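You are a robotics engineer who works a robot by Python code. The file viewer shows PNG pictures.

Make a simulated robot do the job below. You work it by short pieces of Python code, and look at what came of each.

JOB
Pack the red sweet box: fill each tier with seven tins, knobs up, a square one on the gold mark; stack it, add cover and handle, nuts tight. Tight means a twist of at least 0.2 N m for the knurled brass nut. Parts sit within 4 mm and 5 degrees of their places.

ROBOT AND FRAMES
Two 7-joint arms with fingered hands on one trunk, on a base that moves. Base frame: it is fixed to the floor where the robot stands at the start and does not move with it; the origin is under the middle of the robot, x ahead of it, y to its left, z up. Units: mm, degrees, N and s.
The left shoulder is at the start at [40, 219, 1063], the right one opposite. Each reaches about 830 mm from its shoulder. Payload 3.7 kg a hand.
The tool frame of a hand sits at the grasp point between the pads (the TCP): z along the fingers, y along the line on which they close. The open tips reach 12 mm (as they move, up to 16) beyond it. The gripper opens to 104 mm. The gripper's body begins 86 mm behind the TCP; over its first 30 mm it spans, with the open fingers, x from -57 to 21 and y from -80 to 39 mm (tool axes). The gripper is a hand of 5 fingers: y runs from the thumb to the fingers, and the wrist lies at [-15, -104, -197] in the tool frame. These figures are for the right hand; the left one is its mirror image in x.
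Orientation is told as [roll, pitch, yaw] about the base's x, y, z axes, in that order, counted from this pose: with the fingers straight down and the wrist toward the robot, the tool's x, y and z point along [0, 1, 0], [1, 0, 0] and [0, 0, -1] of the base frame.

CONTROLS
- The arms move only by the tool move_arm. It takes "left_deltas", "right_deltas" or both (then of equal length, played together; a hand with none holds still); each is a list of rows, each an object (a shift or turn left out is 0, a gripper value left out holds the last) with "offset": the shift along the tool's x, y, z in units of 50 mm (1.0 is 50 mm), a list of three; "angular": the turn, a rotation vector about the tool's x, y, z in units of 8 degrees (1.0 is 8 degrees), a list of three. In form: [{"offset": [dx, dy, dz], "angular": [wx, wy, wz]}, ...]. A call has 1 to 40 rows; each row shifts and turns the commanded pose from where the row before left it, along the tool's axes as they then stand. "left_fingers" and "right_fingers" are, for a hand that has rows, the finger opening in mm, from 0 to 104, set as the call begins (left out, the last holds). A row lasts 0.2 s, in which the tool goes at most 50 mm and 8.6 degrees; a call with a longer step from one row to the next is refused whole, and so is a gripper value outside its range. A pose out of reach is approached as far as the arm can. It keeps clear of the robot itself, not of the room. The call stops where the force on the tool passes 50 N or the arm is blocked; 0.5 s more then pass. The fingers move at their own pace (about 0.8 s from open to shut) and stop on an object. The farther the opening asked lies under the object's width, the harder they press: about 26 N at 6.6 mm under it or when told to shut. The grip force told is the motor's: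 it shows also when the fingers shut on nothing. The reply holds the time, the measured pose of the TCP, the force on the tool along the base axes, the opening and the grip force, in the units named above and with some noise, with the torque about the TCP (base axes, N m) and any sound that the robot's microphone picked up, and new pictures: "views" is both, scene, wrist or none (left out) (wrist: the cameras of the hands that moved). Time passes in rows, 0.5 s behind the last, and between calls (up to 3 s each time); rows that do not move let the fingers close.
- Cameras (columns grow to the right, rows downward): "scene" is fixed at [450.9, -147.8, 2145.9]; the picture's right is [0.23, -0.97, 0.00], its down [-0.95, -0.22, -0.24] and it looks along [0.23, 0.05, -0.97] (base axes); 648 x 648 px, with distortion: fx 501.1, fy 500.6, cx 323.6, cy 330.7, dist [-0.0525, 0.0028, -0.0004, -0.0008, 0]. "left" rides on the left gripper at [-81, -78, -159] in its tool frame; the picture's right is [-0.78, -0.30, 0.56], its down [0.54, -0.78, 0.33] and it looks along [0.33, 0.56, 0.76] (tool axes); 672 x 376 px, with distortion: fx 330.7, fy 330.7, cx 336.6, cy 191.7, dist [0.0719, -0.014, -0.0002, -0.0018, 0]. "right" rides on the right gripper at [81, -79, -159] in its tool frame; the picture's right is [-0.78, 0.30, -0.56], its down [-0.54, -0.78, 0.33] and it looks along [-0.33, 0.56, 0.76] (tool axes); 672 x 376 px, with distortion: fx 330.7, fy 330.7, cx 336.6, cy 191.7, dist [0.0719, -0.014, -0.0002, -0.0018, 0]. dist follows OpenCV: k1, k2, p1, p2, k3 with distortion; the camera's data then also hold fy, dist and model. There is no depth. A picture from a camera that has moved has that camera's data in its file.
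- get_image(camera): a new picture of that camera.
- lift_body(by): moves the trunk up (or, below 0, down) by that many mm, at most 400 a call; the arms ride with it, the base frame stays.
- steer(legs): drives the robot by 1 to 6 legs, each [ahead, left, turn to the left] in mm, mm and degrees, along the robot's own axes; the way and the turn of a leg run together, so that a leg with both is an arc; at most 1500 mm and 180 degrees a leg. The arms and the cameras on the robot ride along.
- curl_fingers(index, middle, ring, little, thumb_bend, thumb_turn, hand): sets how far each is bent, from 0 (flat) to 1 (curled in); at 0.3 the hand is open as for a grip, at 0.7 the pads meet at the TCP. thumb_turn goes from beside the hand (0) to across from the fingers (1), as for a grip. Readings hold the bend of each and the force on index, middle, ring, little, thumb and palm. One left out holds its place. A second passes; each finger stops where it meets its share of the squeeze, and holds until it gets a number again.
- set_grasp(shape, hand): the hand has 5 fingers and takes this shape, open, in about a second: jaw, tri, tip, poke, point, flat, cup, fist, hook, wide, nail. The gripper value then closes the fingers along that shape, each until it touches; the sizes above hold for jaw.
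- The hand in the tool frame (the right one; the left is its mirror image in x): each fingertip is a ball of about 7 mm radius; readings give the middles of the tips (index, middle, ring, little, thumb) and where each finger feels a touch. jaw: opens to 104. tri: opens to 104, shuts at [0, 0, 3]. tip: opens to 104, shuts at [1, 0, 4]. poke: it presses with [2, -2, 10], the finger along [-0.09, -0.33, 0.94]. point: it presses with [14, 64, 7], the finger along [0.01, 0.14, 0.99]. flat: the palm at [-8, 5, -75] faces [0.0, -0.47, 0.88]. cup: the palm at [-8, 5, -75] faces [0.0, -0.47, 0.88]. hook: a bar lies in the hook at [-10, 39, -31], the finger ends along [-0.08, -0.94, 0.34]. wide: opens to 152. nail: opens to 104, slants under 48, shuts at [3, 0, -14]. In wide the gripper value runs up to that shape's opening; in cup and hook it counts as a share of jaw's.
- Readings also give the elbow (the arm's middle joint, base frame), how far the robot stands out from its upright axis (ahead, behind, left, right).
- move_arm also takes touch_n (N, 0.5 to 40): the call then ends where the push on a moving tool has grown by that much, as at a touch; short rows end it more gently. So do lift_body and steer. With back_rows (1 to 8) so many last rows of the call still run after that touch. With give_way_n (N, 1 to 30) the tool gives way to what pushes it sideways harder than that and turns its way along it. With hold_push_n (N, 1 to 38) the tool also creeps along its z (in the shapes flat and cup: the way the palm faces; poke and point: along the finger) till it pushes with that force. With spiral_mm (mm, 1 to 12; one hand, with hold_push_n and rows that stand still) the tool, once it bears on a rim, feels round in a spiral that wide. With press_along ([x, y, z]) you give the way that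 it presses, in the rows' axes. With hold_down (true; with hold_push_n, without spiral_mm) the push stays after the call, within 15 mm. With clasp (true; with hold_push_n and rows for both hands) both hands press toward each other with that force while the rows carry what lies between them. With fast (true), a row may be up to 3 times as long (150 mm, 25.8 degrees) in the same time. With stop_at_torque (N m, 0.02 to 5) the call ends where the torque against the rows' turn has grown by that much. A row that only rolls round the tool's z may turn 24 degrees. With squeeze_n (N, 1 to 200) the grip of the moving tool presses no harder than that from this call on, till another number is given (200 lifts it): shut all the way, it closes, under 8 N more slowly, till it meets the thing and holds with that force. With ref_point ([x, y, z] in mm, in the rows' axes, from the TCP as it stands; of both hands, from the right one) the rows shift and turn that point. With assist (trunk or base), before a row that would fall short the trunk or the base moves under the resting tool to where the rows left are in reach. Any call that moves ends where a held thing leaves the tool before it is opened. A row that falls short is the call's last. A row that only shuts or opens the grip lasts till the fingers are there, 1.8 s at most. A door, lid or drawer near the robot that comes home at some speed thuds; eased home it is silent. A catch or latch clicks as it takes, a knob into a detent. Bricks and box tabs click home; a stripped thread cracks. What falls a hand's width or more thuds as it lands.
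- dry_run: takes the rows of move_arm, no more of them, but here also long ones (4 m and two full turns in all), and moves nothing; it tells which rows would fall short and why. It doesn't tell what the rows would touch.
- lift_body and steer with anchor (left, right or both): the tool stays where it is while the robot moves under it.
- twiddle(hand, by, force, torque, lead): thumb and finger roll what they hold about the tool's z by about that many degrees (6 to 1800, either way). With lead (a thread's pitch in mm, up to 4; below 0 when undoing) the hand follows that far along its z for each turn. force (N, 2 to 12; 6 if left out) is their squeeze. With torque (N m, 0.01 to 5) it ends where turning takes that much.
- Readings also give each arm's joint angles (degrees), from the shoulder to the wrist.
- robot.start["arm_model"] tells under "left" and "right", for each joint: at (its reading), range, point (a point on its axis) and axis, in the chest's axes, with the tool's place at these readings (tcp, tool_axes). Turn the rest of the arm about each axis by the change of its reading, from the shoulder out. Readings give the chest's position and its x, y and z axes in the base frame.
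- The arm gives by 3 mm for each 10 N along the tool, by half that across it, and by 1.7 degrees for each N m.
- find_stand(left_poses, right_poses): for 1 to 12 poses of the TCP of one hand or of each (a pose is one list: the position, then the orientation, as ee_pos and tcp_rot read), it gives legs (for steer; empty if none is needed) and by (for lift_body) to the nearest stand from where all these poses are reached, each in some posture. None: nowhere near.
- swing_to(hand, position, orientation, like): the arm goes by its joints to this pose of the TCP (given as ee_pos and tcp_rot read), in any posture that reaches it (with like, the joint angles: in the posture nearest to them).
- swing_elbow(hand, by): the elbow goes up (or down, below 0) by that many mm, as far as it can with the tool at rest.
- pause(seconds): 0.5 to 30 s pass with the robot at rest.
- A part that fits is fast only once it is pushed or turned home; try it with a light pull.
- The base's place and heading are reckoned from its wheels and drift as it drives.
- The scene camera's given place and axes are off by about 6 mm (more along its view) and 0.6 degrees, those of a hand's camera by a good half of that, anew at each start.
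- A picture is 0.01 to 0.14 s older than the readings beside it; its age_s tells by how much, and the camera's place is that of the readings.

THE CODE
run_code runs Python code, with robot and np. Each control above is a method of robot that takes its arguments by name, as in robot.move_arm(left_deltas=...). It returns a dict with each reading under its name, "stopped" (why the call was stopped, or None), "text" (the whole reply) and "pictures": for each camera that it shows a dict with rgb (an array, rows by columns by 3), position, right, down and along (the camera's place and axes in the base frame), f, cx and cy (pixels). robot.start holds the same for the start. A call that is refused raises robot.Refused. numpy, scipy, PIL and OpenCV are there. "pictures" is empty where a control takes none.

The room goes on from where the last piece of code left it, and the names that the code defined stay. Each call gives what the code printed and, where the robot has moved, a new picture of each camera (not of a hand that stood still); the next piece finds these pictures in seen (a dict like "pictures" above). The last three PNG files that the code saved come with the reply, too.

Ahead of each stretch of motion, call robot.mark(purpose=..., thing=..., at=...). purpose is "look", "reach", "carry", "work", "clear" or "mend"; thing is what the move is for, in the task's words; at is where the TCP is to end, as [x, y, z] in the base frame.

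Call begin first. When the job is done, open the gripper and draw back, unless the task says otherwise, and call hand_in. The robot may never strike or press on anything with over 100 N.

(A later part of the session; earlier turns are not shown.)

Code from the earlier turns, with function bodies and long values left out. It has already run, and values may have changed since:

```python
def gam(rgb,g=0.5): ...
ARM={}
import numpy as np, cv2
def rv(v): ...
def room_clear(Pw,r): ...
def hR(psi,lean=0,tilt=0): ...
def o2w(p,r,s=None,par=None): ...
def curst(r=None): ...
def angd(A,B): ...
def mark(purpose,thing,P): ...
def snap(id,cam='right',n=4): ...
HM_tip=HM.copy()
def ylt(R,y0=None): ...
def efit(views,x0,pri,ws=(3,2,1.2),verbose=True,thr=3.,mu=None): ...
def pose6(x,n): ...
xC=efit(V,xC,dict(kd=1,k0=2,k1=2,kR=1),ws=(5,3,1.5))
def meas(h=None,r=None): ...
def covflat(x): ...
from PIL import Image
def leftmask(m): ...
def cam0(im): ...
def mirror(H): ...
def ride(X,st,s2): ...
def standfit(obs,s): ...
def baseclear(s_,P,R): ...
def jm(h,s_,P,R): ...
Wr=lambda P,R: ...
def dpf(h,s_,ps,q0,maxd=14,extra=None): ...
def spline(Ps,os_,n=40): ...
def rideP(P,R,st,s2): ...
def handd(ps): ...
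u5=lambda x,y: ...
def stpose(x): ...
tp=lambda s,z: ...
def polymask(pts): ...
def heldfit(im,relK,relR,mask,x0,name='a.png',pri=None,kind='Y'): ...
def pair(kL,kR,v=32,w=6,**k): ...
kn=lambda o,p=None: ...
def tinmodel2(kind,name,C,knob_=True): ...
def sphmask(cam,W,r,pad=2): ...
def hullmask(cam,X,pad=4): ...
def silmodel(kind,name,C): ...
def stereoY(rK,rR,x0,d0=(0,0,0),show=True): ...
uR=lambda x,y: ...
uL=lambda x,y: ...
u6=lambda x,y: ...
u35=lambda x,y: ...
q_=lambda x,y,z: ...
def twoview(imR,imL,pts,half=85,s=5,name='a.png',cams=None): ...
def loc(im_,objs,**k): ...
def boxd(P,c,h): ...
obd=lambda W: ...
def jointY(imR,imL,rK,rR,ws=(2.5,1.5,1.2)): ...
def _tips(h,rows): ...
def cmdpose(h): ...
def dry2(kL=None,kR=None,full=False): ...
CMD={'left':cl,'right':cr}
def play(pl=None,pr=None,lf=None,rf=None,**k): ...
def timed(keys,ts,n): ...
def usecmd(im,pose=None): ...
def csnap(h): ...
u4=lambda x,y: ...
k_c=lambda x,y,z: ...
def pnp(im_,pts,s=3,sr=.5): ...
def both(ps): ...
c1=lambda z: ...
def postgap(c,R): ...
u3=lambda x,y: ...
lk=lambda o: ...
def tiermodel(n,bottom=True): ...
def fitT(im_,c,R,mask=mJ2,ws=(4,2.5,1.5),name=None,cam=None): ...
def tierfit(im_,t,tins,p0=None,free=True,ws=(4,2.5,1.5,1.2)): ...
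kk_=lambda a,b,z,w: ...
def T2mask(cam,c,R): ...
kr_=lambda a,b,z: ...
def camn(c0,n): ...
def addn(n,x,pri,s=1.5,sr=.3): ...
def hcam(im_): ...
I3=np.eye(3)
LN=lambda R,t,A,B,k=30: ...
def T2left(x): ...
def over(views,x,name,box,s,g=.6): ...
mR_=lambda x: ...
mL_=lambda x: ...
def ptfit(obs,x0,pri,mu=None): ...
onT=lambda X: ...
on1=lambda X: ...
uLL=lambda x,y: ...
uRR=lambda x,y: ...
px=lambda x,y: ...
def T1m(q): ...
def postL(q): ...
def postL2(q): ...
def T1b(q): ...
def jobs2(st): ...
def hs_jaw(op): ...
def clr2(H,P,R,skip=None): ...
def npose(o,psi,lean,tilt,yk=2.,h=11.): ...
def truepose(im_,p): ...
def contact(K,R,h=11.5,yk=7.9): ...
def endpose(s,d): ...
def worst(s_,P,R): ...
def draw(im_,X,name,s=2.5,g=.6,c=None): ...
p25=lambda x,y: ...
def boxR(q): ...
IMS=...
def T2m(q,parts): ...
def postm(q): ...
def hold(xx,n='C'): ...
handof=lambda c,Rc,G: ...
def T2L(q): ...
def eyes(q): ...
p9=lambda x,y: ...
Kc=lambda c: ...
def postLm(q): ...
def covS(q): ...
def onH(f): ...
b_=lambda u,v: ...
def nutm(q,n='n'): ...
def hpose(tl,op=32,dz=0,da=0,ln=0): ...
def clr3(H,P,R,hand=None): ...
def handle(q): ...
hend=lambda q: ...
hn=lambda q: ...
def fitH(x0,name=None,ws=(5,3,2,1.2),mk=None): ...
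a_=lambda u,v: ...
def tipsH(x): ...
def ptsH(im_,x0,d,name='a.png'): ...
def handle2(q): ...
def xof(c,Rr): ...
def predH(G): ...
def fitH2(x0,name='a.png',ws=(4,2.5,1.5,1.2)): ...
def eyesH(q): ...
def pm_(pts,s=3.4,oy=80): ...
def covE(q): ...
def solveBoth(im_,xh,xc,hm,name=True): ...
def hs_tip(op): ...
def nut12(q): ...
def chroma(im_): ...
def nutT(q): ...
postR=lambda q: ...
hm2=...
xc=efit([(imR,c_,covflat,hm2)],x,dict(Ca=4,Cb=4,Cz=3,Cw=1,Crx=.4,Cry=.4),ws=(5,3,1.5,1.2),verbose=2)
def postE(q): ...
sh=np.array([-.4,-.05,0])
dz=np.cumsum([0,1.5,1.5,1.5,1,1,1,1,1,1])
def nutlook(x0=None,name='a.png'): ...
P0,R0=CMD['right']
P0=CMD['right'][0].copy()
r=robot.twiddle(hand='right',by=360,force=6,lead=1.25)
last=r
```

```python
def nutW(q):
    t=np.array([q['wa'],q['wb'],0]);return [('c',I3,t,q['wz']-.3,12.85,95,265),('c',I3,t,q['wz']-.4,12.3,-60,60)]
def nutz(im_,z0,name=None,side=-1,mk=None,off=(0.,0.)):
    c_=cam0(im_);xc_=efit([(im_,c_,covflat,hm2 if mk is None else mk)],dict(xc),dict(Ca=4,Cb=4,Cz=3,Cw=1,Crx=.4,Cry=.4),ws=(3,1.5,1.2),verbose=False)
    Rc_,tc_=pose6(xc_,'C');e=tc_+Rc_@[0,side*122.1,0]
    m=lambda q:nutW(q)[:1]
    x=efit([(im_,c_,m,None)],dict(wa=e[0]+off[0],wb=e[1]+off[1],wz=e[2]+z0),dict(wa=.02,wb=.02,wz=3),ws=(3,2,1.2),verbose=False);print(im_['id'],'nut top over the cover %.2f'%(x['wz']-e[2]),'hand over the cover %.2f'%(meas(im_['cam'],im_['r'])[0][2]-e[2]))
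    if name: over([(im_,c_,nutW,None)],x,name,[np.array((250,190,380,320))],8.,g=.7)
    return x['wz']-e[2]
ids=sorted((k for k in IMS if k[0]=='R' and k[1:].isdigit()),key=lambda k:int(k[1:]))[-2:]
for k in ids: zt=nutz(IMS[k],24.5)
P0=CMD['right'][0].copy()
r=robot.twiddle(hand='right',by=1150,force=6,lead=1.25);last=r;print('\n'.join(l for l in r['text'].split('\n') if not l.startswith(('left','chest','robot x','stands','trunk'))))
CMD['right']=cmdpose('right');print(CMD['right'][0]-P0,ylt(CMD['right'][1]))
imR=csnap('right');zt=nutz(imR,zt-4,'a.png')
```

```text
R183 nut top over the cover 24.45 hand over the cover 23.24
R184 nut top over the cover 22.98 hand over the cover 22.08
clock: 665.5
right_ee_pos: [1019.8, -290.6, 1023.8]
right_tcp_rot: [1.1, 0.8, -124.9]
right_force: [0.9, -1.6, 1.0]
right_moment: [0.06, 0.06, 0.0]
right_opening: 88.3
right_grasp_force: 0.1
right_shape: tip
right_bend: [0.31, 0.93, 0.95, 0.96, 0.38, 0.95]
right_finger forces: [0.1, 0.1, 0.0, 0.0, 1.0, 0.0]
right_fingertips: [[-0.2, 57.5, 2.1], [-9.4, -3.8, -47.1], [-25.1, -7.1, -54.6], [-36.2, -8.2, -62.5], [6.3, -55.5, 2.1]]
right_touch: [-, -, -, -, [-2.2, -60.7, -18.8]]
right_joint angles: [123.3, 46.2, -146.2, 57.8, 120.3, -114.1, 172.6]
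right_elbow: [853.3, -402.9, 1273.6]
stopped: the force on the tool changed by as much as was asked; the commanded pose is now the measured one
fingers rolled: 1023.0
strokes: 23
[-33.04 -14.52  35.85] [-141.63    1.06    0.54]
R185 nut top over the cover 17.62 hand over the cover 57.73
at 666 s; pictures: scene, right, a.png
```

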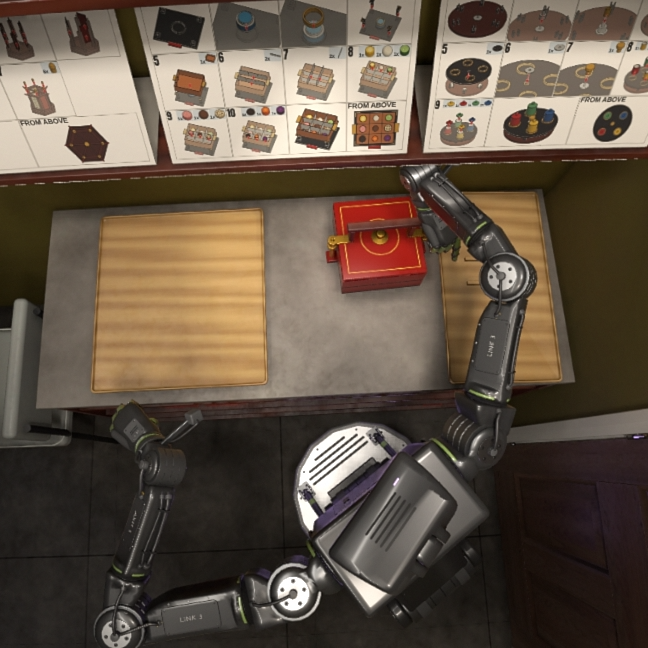

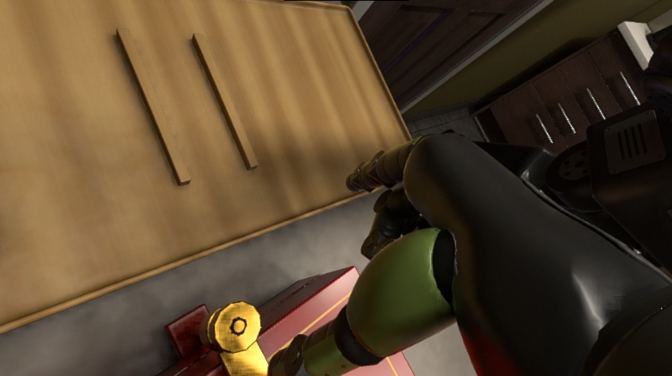

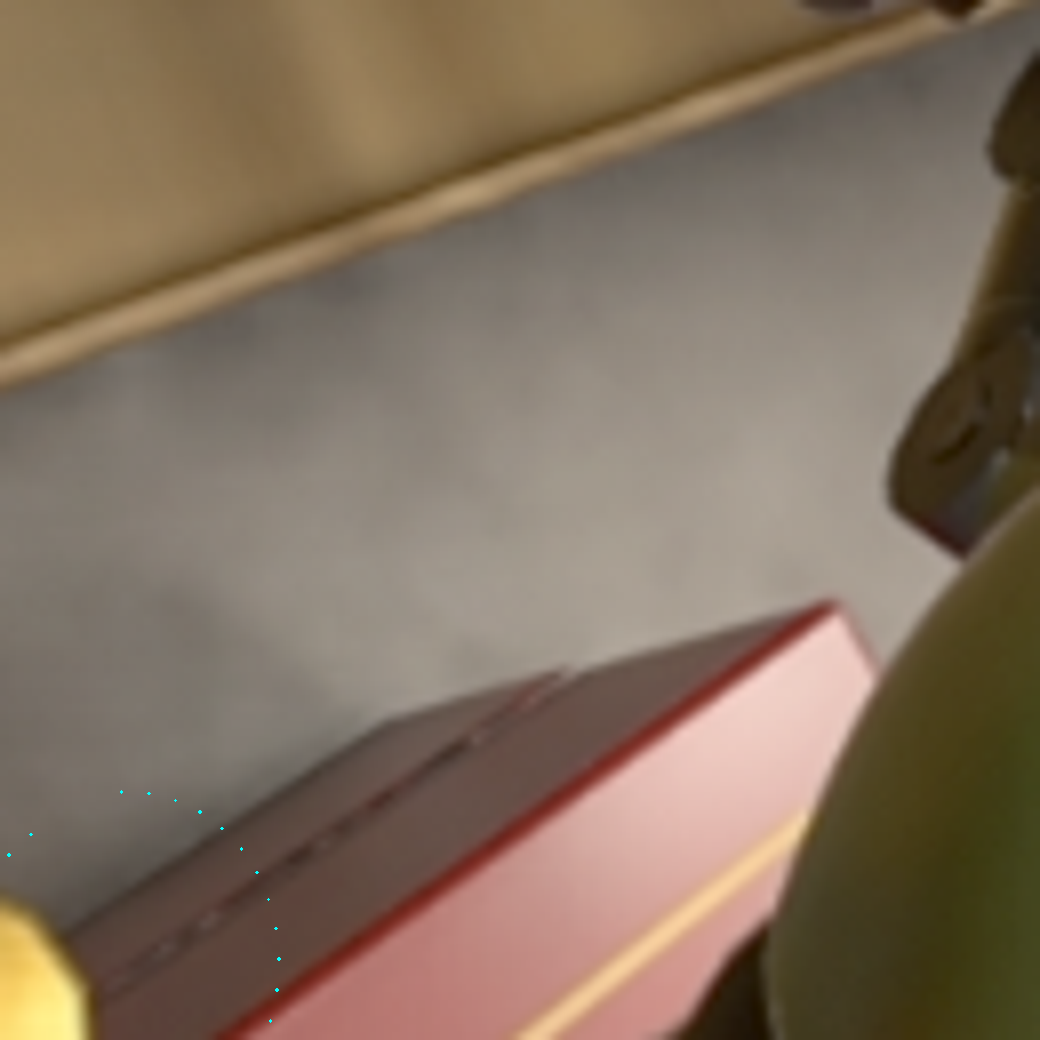

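```python
S=snap('Sx13','scene',6);cS=cam0(S);st=curst();print(st,meas('right')[0],ylt(meas('right')[1],-140),CMD['right'][0])
Pm,Rm=meas('right');print('thumb touch',Pm+Rm@np.array(last['right_touch'][4]),'tips',[(Pm+Rm@np.array(t)).round() for t in last['right_fingertips']],'wrist',Pm+Rm@[-15,-104,-197],'cam',Pm+Rm@[81,-79,-159],'elbow',o2w(np.array(last['right_elbow']),np.eye(3))[0])
a=Image.fromarray(gam(S['c']['rgb'],.7)).crop((310,150,550,320)).resize((1680,1190),Image.BICUBIC);a.save('b.png')
Image.fromarray(gam(imR['c']['rgb'],.7)).crop((140,230,440,376)).resize((1650,803),Image.BICUBIC).save('a.png')
print(r['text'][-600:])
```

```text
[np.float64(249.17261760494915), np.float64(-406.8132050602505), np.float64(35.6270137877092), np.float64(1160.3)] [ 888.47 -563.06 1023.8 ] [-140.69    1.1     0.8 ] [ 885.41 -563.59 1024.85]
thumb touch [ 933.6  -522.78 1043.4 ] tips [array([ 844., -599., 1021.]), array([ 884., -553., 1071.]), array([ 877., -539., 1078.]), array([ 870., -529., 1086.]), array([ 935., -533., 1023.])] wrist [ 954.89 -484.37 1221.91] cam [ 997.23 -574.7  1185.41] elbow [ 697.72 -625.87 1273.6 ]
6], [-36.2, -8.2, -62.5], [6.3, -55.5, 2.1]]
right_touch: [-, -, -, -, [-2.2, -60.7, -18.8]]
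right_joint angles: [123.3, 46.2, -146.2, 57.8, 120.3, -114.1, 172.6]
right_elbow: [853.3, -402.9, 1273.6]
trunk travel left (down, up): [-397.0, 74.0]
robot x, y, heading: [360.6, -314.1, 51.4]
stands out: [583.0, 344.0, 571.0, 526.0]
chest position: [362.1, -314.0, 1160.3]
chest axes: [[0.6239, 0.7815, -0.0034], [-0.7815, 0.6239, 0.0014], [0.0032, 0.0018, 1.0]]
stopped: the force on the tool changed by as much as was asked; the commanded pose is now the measured one
fingers rolled: 1023.0
strokes: 23
at 668 s; pictures: b.png, a.png
```

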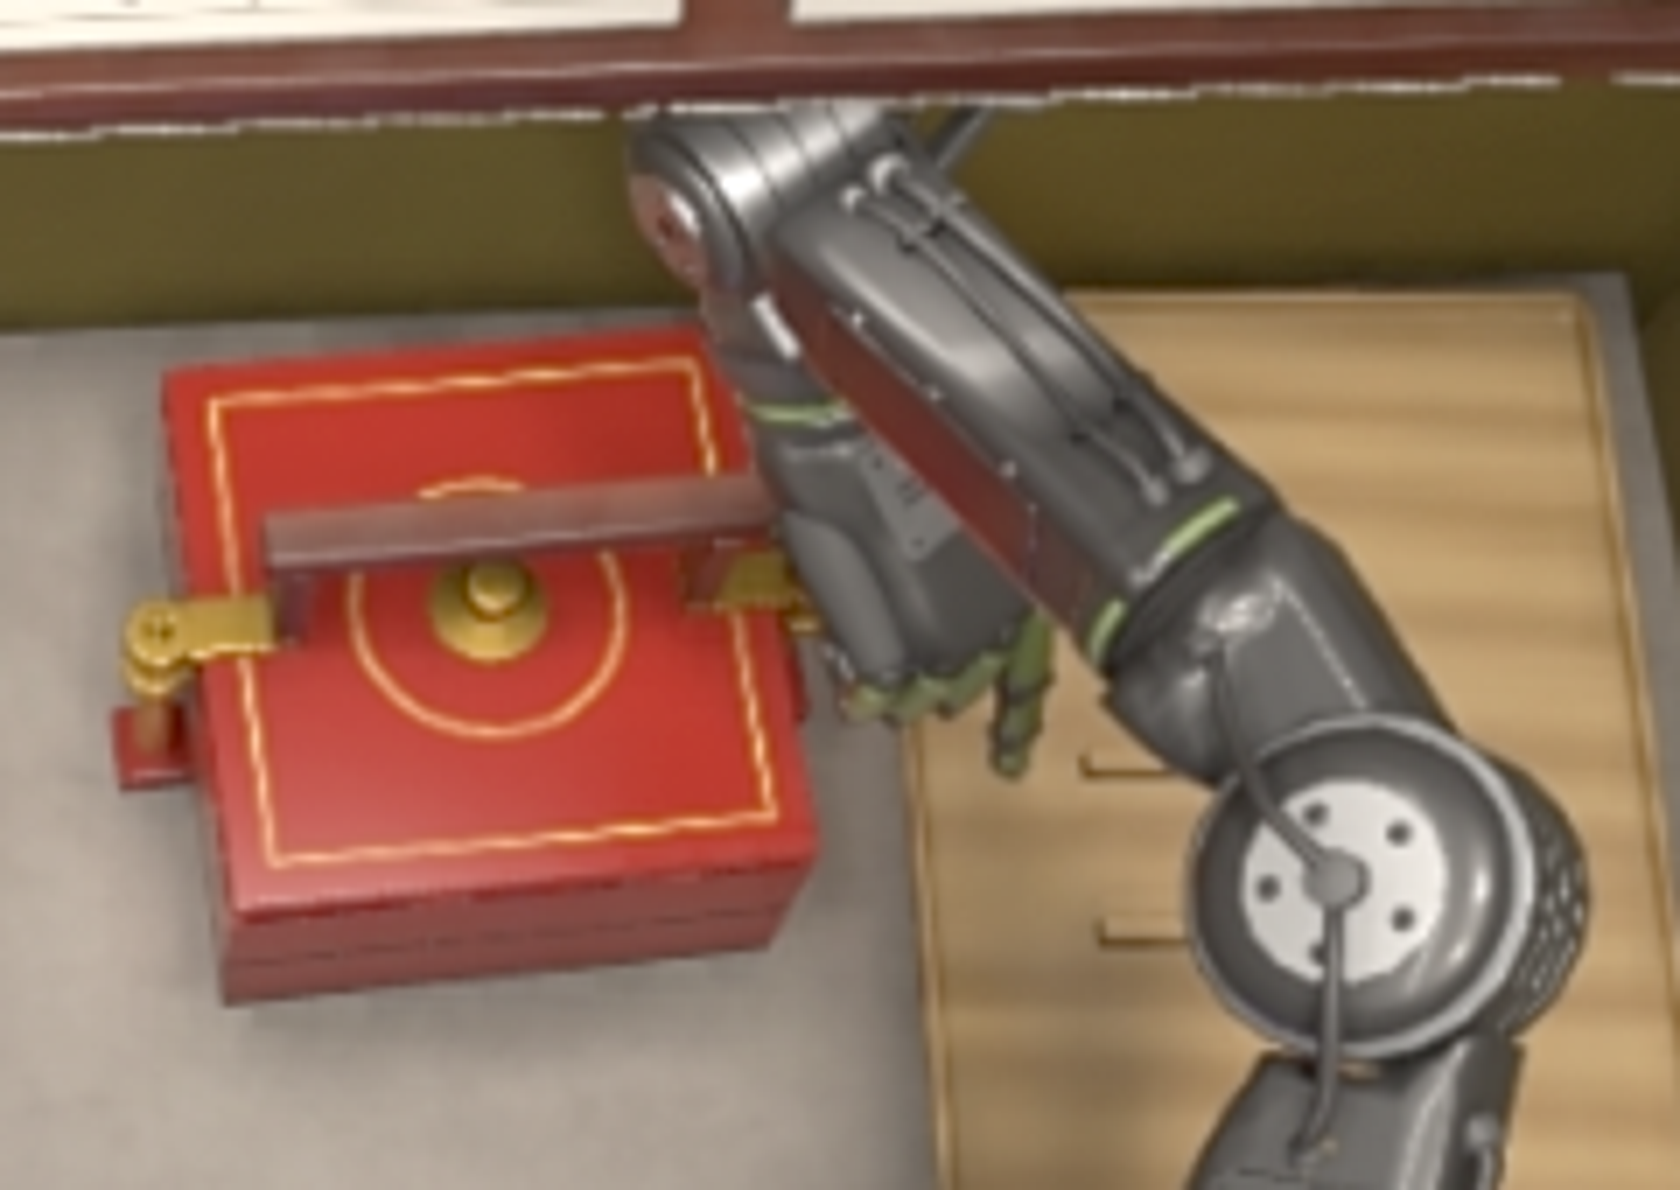

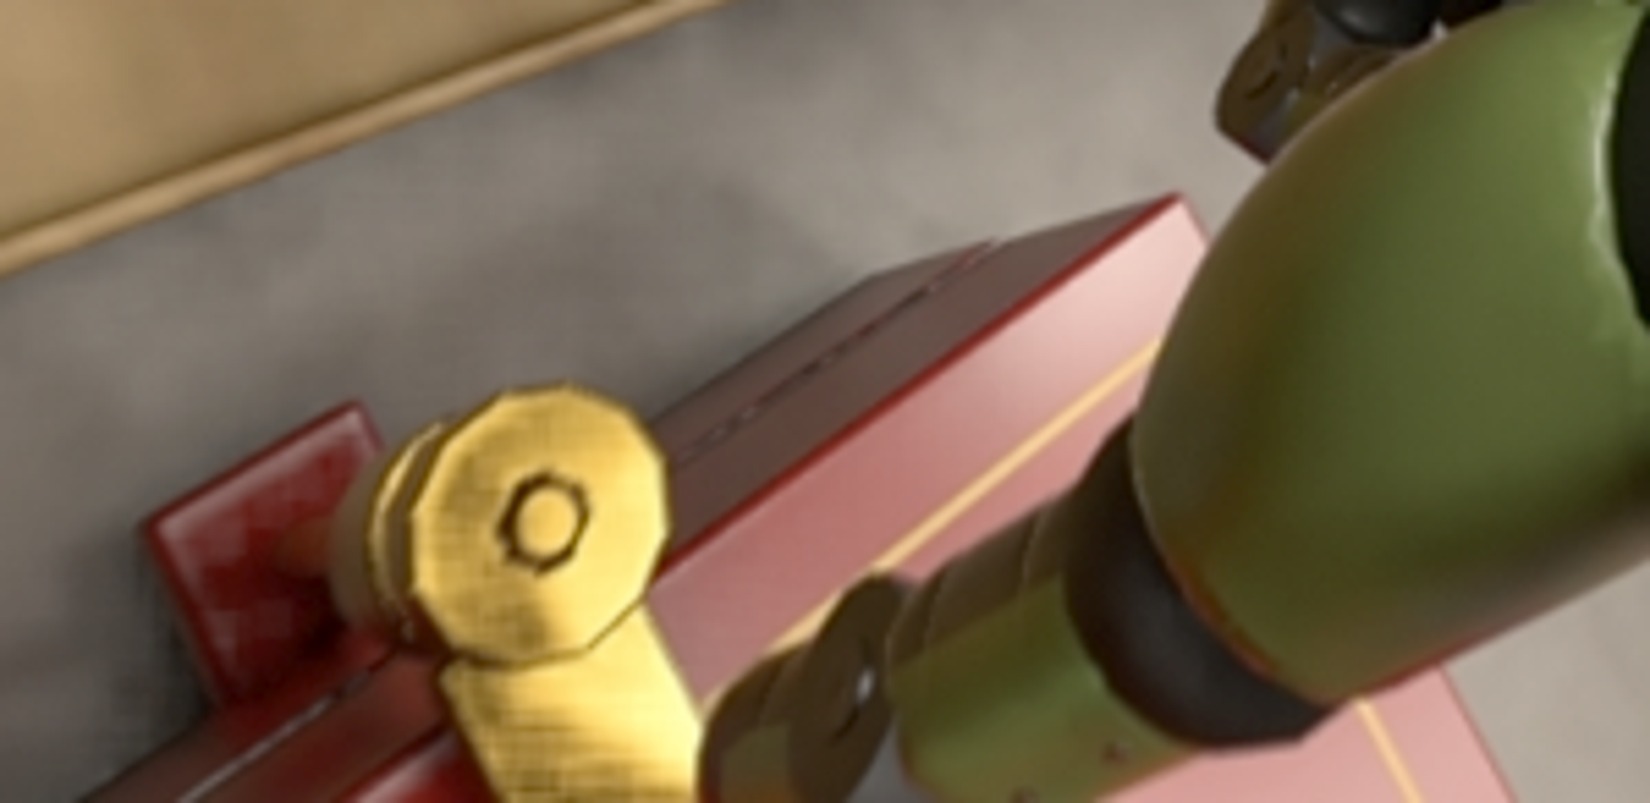

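```python
p7=lambda u,v:np.array([310+u/7-.5,150+v/7-.5]);onC=lambda X:(lambda q:pose6(q,'C')[1]+pose6(q,'C')[0]@np.array(X,float));g_=xC['gl']
x=dict(xC);x.update(Ca=925,Cb=-428,Cz=966.4,Cw=3.5,Crx=0,Cry=0)
x=ptfit([(cS,onC((g_,g_,0)),p7(212,402),.3),(cS,onC((g_,-g_,0)),p7(695,362),.3),(cS,onC((-g_,-g_,0)),p7(773,817),.3),(cS,onC((-g_,g_,0)),p7(272,862),.3)],x,dict(Ca=20,Cb=20,Cw=10))
mS2=pm_([(120,595),(260,590),(260,510),(770,465),(700,300),(1300,300),(1300,700),(680,615),(680,545),(320,575),(315,655),(120,700)],7,150) if 0 else cv2.fillPoly(np.zeros((648,648),np.uint8),[np.round(np.array([(120,595),(260,590),(260,510),(770,465),(730,300),(1300,300),(1300,700),(680,615),(680,545),(320,575),(315,655),(120,700)])/7+[310,150]).astype(np.int32)],1)>0
xB=efit([(S,cS,covflat,mS2)],x,dict(Ca=3,Cb=3,Cw=2),ws=(1.5,1.2,1.),verbose=2)
RB,tB=pose6(xB,'C');HB=(RB,tB.copy());pRn=tB+RB@[0,-122.1,0];pLn=tB+RB@[0,122.1,0];print('posts',pRn,pLn)
def boxall(q):
    R,t=pose6(q,'C');L=lambda A,B,k=20:('l',R,t,A,B,k);w=107.26
    return covflat(q)+[L((-w,w,-103.4),(-w,-w,-103.4)),L((-w,w,-55.7),(-w,-w,-55.7)),L((-w,w,0),(-w,-w,0)),L((w,w,0),(w,-w,0)),L((10.4,88.7,75.5),(10.4,-88.7,75.5)),L((-10.4,88.7,60.2),(-10.4,-88.7,60.2)),('c',R,t+R@[0,122.1,0],4.4,12.6,0,350)]
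over([(S,cS,boxall,None)],xB,'b.png',[np.array((315,185,445,305))],9.,g=.7)
print('bar right end',tB+RB@[-10.4,-88.7,75.5],tB+RB@[10.4,-88.7,75.5])
```

```text
res [ 0.7  1.2  0.9 -0.6 -0.9 -1.  -0.6  0.4] {'Ca': 927.22, 'Cb': -428.16, 'Cw': 3.68}
n [110] res 0.22 Ca=926.92(0.19) Cb=-427.80(0.20) Cw=3.72(0.17)
posts [ 934.84 -549.64  966.4 ] [ 919.   -305.96  966.4 ]
bar right end [ 922.29 -516.99 1041.9 ] [ 943.05 -515.64 1041.9 ]
at 668 s; pictures: b.png
```

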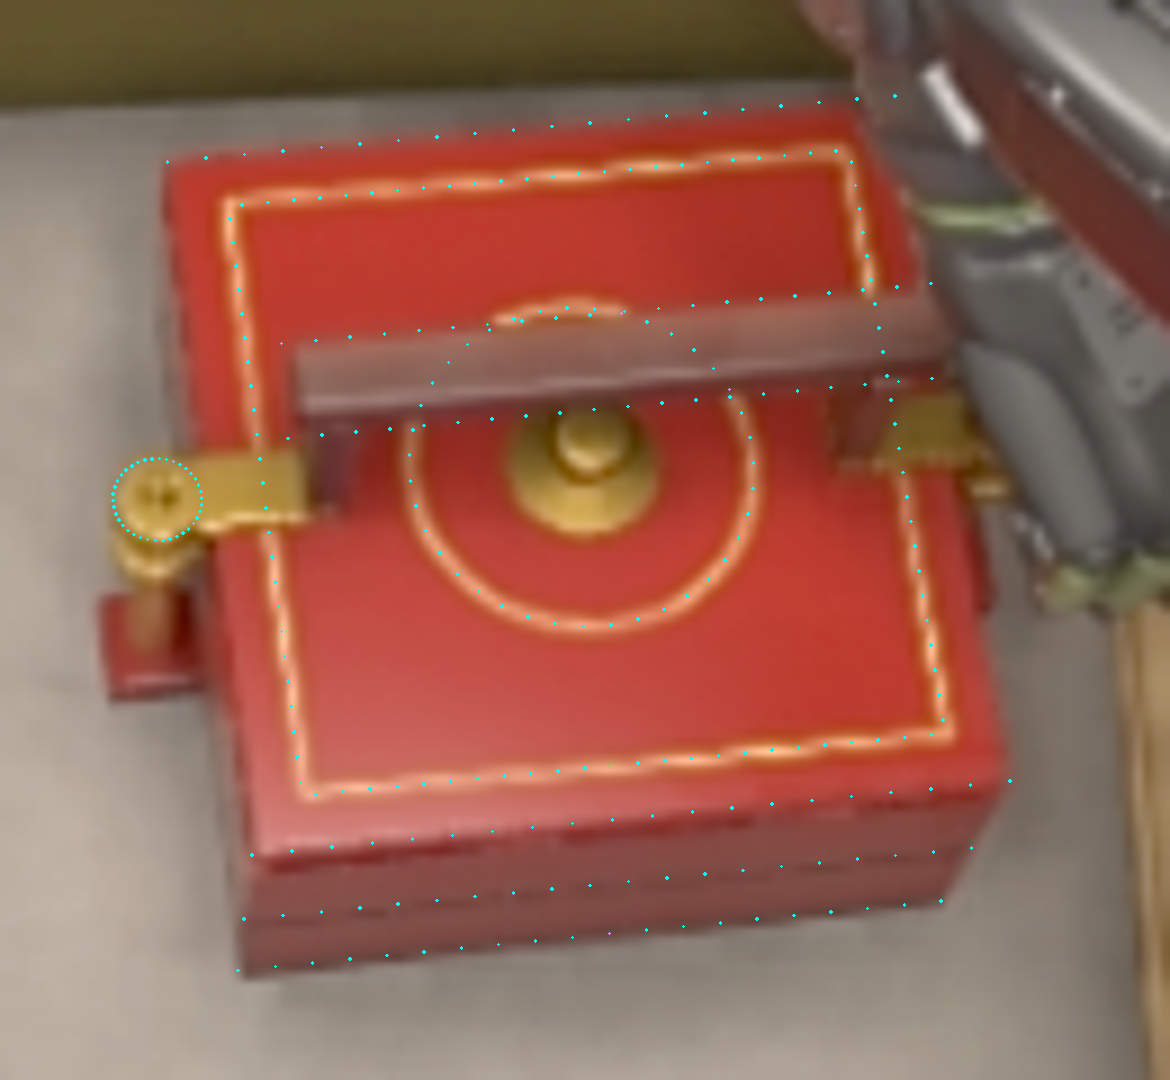

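```python
pR=np.r_[pRn[:2],910.71];pL=np.r_[pLn[:2],910.71]
def clr3(H,P,R,hand=None):
    W=H[:,:3]@R.T+P;r_=H[:,3];Rr,tr=HB;L_=(W-tr)@Rr
    o={'post':min((np.hypot(np.linalg.norm(W[:,:2]-p[:2],axis=1),np.maximum(W[:,2]-989,0))-4-r_).min() for p in(pL,pR)),'room':room_clear(W,r_)+2,'box':(boxd(L_,(0,0,-51.5),np.array((108,108,51.5)))-r_).min()}
    o['handle']=min((boxd(L_,c_,np.array(h_))-r_).min() for c_,h_ in(((0,0,68),(10.5,89,7.6)),((0,76,33),(10.7,6.3,30)),((0,-76,33),(10.7,6.3,30))))
    return {k:round(float(v),1) for k,v in o.items()}
P0,R0=CMD['right'];y0=ylt(R0,-140);print(P0,y0)
Hov=np.r_[pR[:2]+[.8,-2.2],1012.]
Ps=[P0,P0+[-6,-22,1],P0+[-8,-50,2],np.array([875,-635,1026.]),np.array([880,-645,1026.]),np.array([900,-630,1022.]),Hov+[-8,-30,4],Hov];ps_=[y0[0],y0[0]+2,-128,-95,-50,-5,22,28];ts=[0,3,6,11,17,23,28,32]
from scipy.interpolate import PchipInterpolator
def ypath(Ps,ang,ts):
    X=np.c_[np.array(Ps,float),np.array(ang,float)];ts=np.array(ts,float);f=PchipInterpolator(np.r_[ts[0]-1,ts,ts[-1]+1],np.r_[X[:1],X,X[-1:]]);return [(x[:3],hR(*x[3:])) for x in f(np.arange(ts[-1]+1))]
pr=ypath(Ps,[y0]+[(p,0,0) for p in ps_[1:]],ts);pr[0]=CMD['right'];H36=hs_tip(36)
print([min(clr3(H36,*p).values()) for p in pr]);print('max turn',max(angd(a[1],b[1]) for a,b in zip(pr[:-1],pr[1:])))
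v,Q=dpf('right',st,pr,np.array(last['right_joint angles']),maxd=25);print(v);print(Q[::4].round() if Q is not None else None)
print(dry2(None,pr))
```

```text
[ 885.41 -563.59 1024.85] [-141.63    1.06    0.54]
[14.7, 18.4, 26.9, 35.3, 43.3, 50.3, 50.2, 50.2, 50.4, 50.7, 51.2, 53.2, 56.7, 61.5, 67.3, 73.4, 79.6, 85.2, 90.0, 93.6, 95.6, 90.6, 83.3, 76.1, 66.9, 54.9, 42.4, 31.6, 24.3, 19.4, 17.5, 18.7, 18.0]
max turn 7.882480130902293
-11.415385910565334
[[ 117.   50. -131.   58.  112. -120.  177.  705. -639. 1247.]
 [ 122.   54. -136.   63.  109. -119.  171.  696. -665. 1253.]
 [ 124.   63. -129.   76.   92. -120.  156.  681. -708. 1238.]
 [  99.   75.  -90.   92.   65. -126.  129.  665. -751. 1177.]
 [  40.   78.  -21.  104.   46. -121.   95.  639. -778. 1118.]
 [  15.   66.   18.  109.   36. -112.   55.  620. -770. 1044.]
 [   8.   67.   25.  105.   49.  -96.   31.  609. -782. 1046.]
 [  20.   67.   13.   97.   59.  -89.   12.  629. -766. 1053.]
 [  28.   65.    4.   94.   60.  -87.    8.  642. -751. 1054.]]
every row is in reach
at 670 s; pictures: scene, right
```

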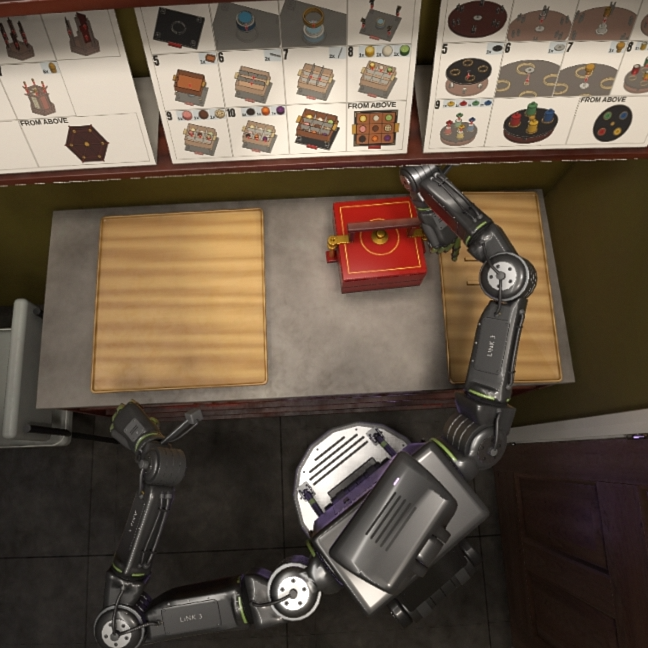

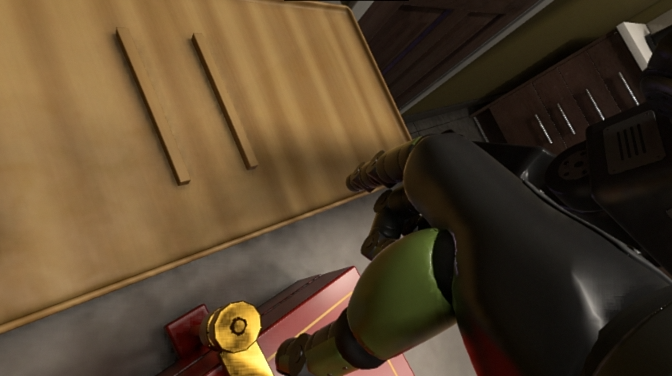

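```python
best=None
for tm in(0,8,14,20):
    tl=PchipInterpolator([-1,0,3,9,14,22,28,32,33],[0,0,tm*.25,tm*.9,tm,tm*.4,0,0,0])(np.arange(33))
    p2=[(P,rv([0,-t,0])@R) for (P,R),t in zip(pr,tl)];v,Q=dpf('right',st,p2,np.array(last['right_joint angles']),maxd=25)
    mg=np.minimum(Q[:,:7]-ARM['right']['rng'][:,0],ARM['right']['rng'][:,1]-Q[:,:7]).min(1)
    print(tm,mg[::3].round(),min(min(clr3(H36,*p).values()) for p in p2),round(max(angd(a[1],b[1]) for a,b in zip(p2[:-1],p2[1:])),1),dry2(None,p2)[:80])
    if tm==14: best=p2
assert max(angd(a[1],b[1]) for a,b in zip(best[:-1],best[1:]))<8.55
mark('mend','brass nut',best[-1][0])
r=play(None,best[:24],rf=38)
print(last['right_fingertips'],last.get('right_touch'),[k for k in last if 'sound' in k])
```

```text
0 [ -5.  -5.  -5.  -7. -11. -10.  -7.   7.  19.  25.  27.] 14.7 7.9 every row is in reach
8 [-3. -3. -4. -3. -8. -1.  1. 10. 20. 25. 27.] 14.7 7.9 every row is in reach
14 [ -3.  -5.  -2.  -8. -13. -12.   1.  12.  21.  26.  27.] 14.7 8.0 right hand would fall short: row 3 (row 3: joint 3, 6, 7 at its end (1 is at the
20 [-5. -7. -4. -9. -8.  5. 24. 27. 35. 30. 31.] 14.7 8.1 right hand would fall short: row 2, 3 (row 2: joint 3, 6, 7 at its end (1 is at 
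R t=673.9 P [ 884.19 -576.39 1026.5 ] ylt [-140.59    1.1     1.2 ] F [0.9, 0.0, -0.6] M [-0.02, 0.03, -0.02] open 41.9 grip 2.9 [0.0, 0.0, 0.1, 0.0, 0.0, 0.1] q [125, 48, -147, 60, 119, -114, 172] elb [ 694. -639. 1273.]
  > right hand out of reach, approached as far as the arm can: row 3 (row 3: joint 3, 6, 7 at its end (1 is at the shoulder); short by 10.0 mm and 2.0 degrees)
    right meas-cmd [-15.81  53.61   4.5 ] cmd-goal [0. 0. 0.]
[[-0.1, 27.9, 3.7], [-9.5, -4.6, -48.4], [-25.3, -7.0, -56.1], [-36.2, -8.2, -62.5], [0.1, -28.8, 3.1]] None []
at 674 s; pictures: scene, right
```

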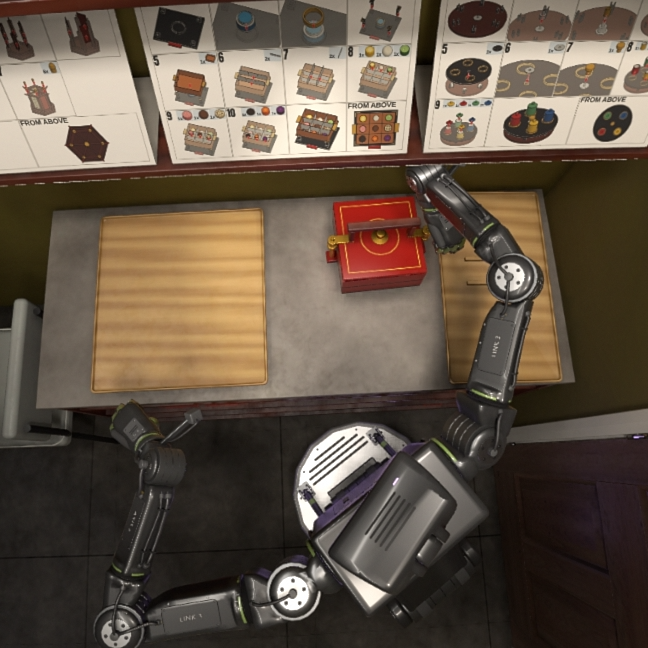

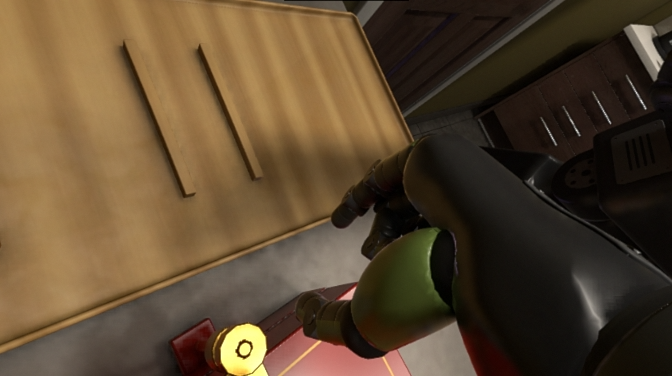

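```python
CMD['right']=cmdpose('right');P0,R0=CMD['right'];y0=ylt(R0,-140);print(P0,y0,meas('right')[0]);st=curst();H38=hs_tip(42)
Hov=np.r_[pR[:2]+[.8,-2.2],1012.];cands=[]
for tm in(0,6,10):
    Ps=[P0,P0+[-2,-12,0],np.array([880,-618,1026.]),np.array([885,-640,1026.]),np.array([902,-628,1022.]),Hov+[-8,-30,4],Hov];ps_=[y0[0],y0[0]+9,-100,-52,-6,22,28];ts=[0,3,9,16,23,28,32]
    p1=ypath(Ps,[y0]+[(p,0,0) for p in ps_[1:]],ts);p1[0]=CMD['right']
    tl=PchipInterpolator([-1,0,4,10,15,23,28,32,33],[0,0,0,tm*.8,tm,tm*.4,0,0,0])(np.arange(33));p2=[(P,rv([0,-t,0])@R) for (P,R),t in zip(p1,tl)]
    t__=dry2(None,p2);cl=min(min(clr3(H38,*p).values()) for p in p2);mt=max(angd(a[1],b[1]) for a,b in zip(p2[:-1],p2[1:]));print(tm,cl,round(mt,1),t__[:200])
    if t__.startswith('every row') and cl>10 and mt<8.55: cands.append((tm,p2))
print([c[0] for c in cands])
```

```text
[ 883.41 -576.75 1025.55] [-140.48    1.28    1.54] [ 884.19 -576.39 1026.5 ]
0 18.7 7.2 every row is in reach
6 18.7 7.2 every row is in reach
10 18.7 7.2 every row is in reach
[0, 6, 10]
at 674 s; pictures: scene
```

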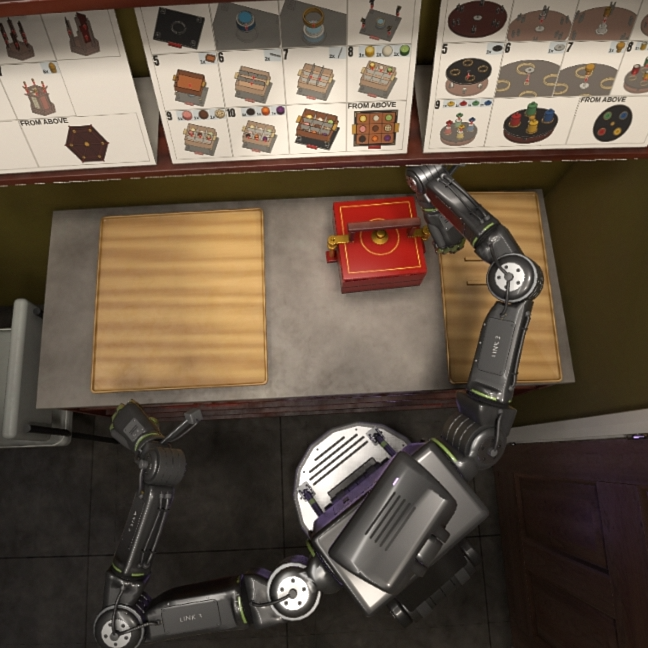

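```python
p2=cands[1][1]
mark('mend','brass nut',p2[-1][0])
r=play(None,p2);print(last['right_fingertips'],last.get('right_touch'))
if 'out of reach' in r['text']: CMD['right']=cmdpose('right')
imR=csnap('right');c_=cam0(imR)
xc=dict(xB);xc.update(Ca=xB['Ca']+.8,Cb=xB['Cb']-2.2,Cz=966.8)
def hsil(q):
    R,t=pose6(q,'C');L=lambda A,B,k=20:('l',R,t,A,B,k)
    return [L((9.7,60,74.8),(9.7,-88,74.8)),L((-9.7,60,60.9),(-9.7,-88,60.9)),L((-9,-88,74.8),(9,-88,74.8),8),L((-10.9,-70,0),(-10.9,-110,0),10),('c',R,t+R@[0,-122.1,0],4.4,12.6,0,350),('c',R,t+R@[0,-122.1,0],18,12.85,0,350),('c',R,t+R@[0,-122.1,0],21.7,3.2,0,350)]
over([(imR,c_,lambda q:covflat(q)+hsil(q),None)],xc,'a.png',[np.array((0,0,450,376))],3.4,g=.7)
```

```text
R t=680.7 P [ 935.69 -551.14 1012.2 ] ylt [27.73  0.2   0.1 ] F [0.5, 0.1, 0.2] M [0.01, -0.02, 0.03] open 37.5 grip 0.1 [0.0, 0.0, 0.1, 0.0, 0.1, 0.0] q [128, 86, -122, 93, 83, -60, 17] elb [ 620. -796. 1180.]
    right meas-cmd [0.05 0.7  0.2 ] cmd-goal [0. 0. 0.]
[[-0.2, 25.6, 3.5], [-8.1, -3.7, -47.2], [-24.5, -6.7, -54.8], [-36.2, -8.2, -62.5], [0.1, -26.9, 3.3]] None
at 681 s; pictures: scene, right, a.png
```

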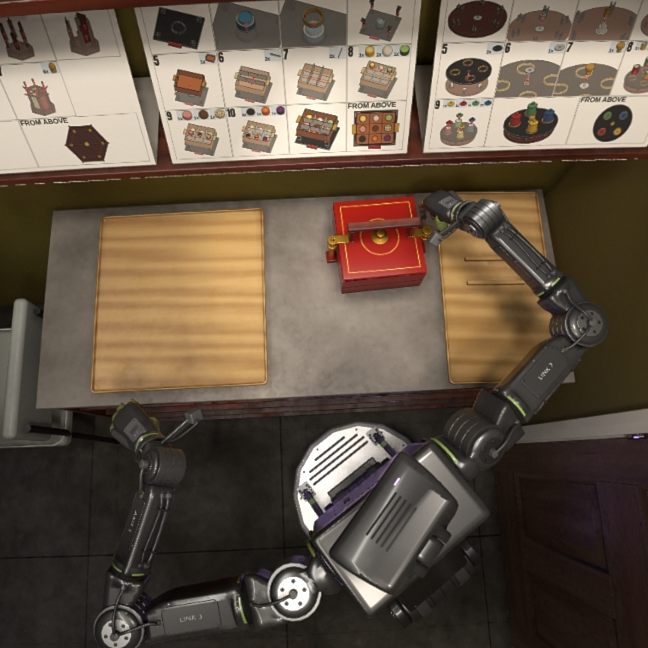

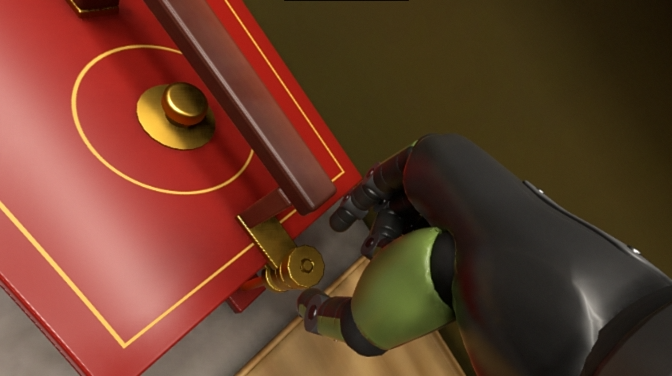

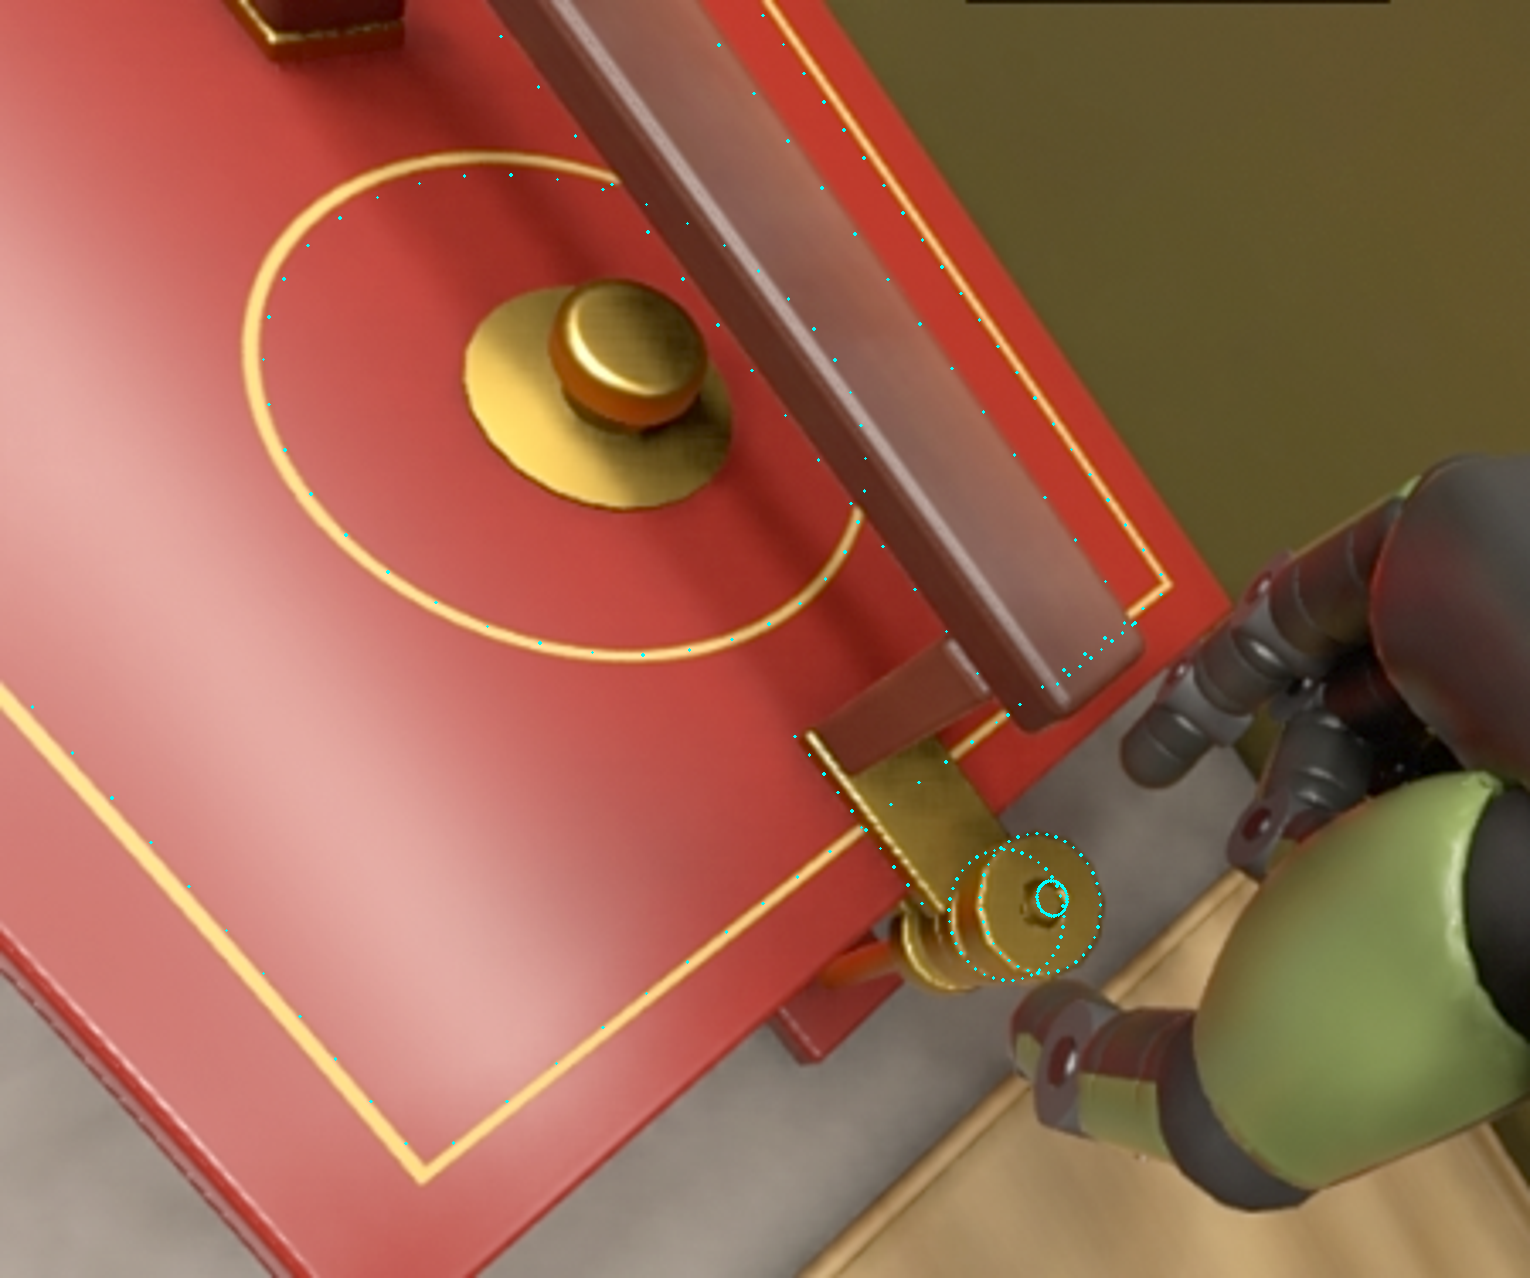

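```python
a0=lambda u,v:np.array([u/3.4-.5,v/3.4-.5])
hm3=pm_([(470,0),(720,0),(1160,650),(1040,745),(1010,700),(950,750),(1120,860),(1100,1000),(900,1000),(880,860),(790,735),(935,630)],3.4,0)|HM_tip
x=dict(xc);x=ptfit([(c_,onC((-g_,-g_,0)),a0(423,1176),.5),(c_,onC((g_,-g_,0)),a0(1168,583),.5)],x,dict(Ca=3,Cb=3,Cz=4,Cw=1,Crx=3,Cry=1));x.update(Crx=2.5,Cz=x['Cz']+4)
xc=efit([(imR,c_,covflat,hm3)],x,dict(Ca=4,Cb=4,Cz=6,Cw=2,Crx=4,Cry=3),ws=(7,5,3,1.5,1.2),verbose=2)
over([(imR,c_,lambda q:covflat(q)+hsil(q),None)],xc,'a.png',[np.array((0,0,450,376))],3.4,g=.7)
Rc_,tc_=pose6(xc,'C');print('eyelets',tc_+Rc_@[0,122.1,0],tc_+Rc_@[0,-122.1,0])
S=snap('Sx14','scene',8);Image.fromarray(gam(S['c']['rgb'],.6)).crop((315,185,445,305)).resize((1170,1080),Image.BICUBIC).save('b.png')
Image.fromarray(gam(imR['c']['rgb'],.7)).crop((220,200,350,320)).resize((1170,1080),Image.BICUBIC).save('c.png')
```

```text
res [-0.  -0.1  0.1  0.1] {'Ca': 925.77, 'Cb': -430.01, 'Cz': 967.28, 'Cw': 4.41, 'Crx': -0.41, 'Cry': -0.04}
n [72] res 0.09 Ca=925.86(0.06) Cb=-430.32(0.07) Cz=970.72(0.17) Cw=4.35(0.06) Crx=2.11(0.15) Cry=-0.04(0.12)
eyelets [ 916.59 -308.65  975.19] [ 935.13 -551.98  966.24]
at 681 s; pictures: a.png, b.png, c.png
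```

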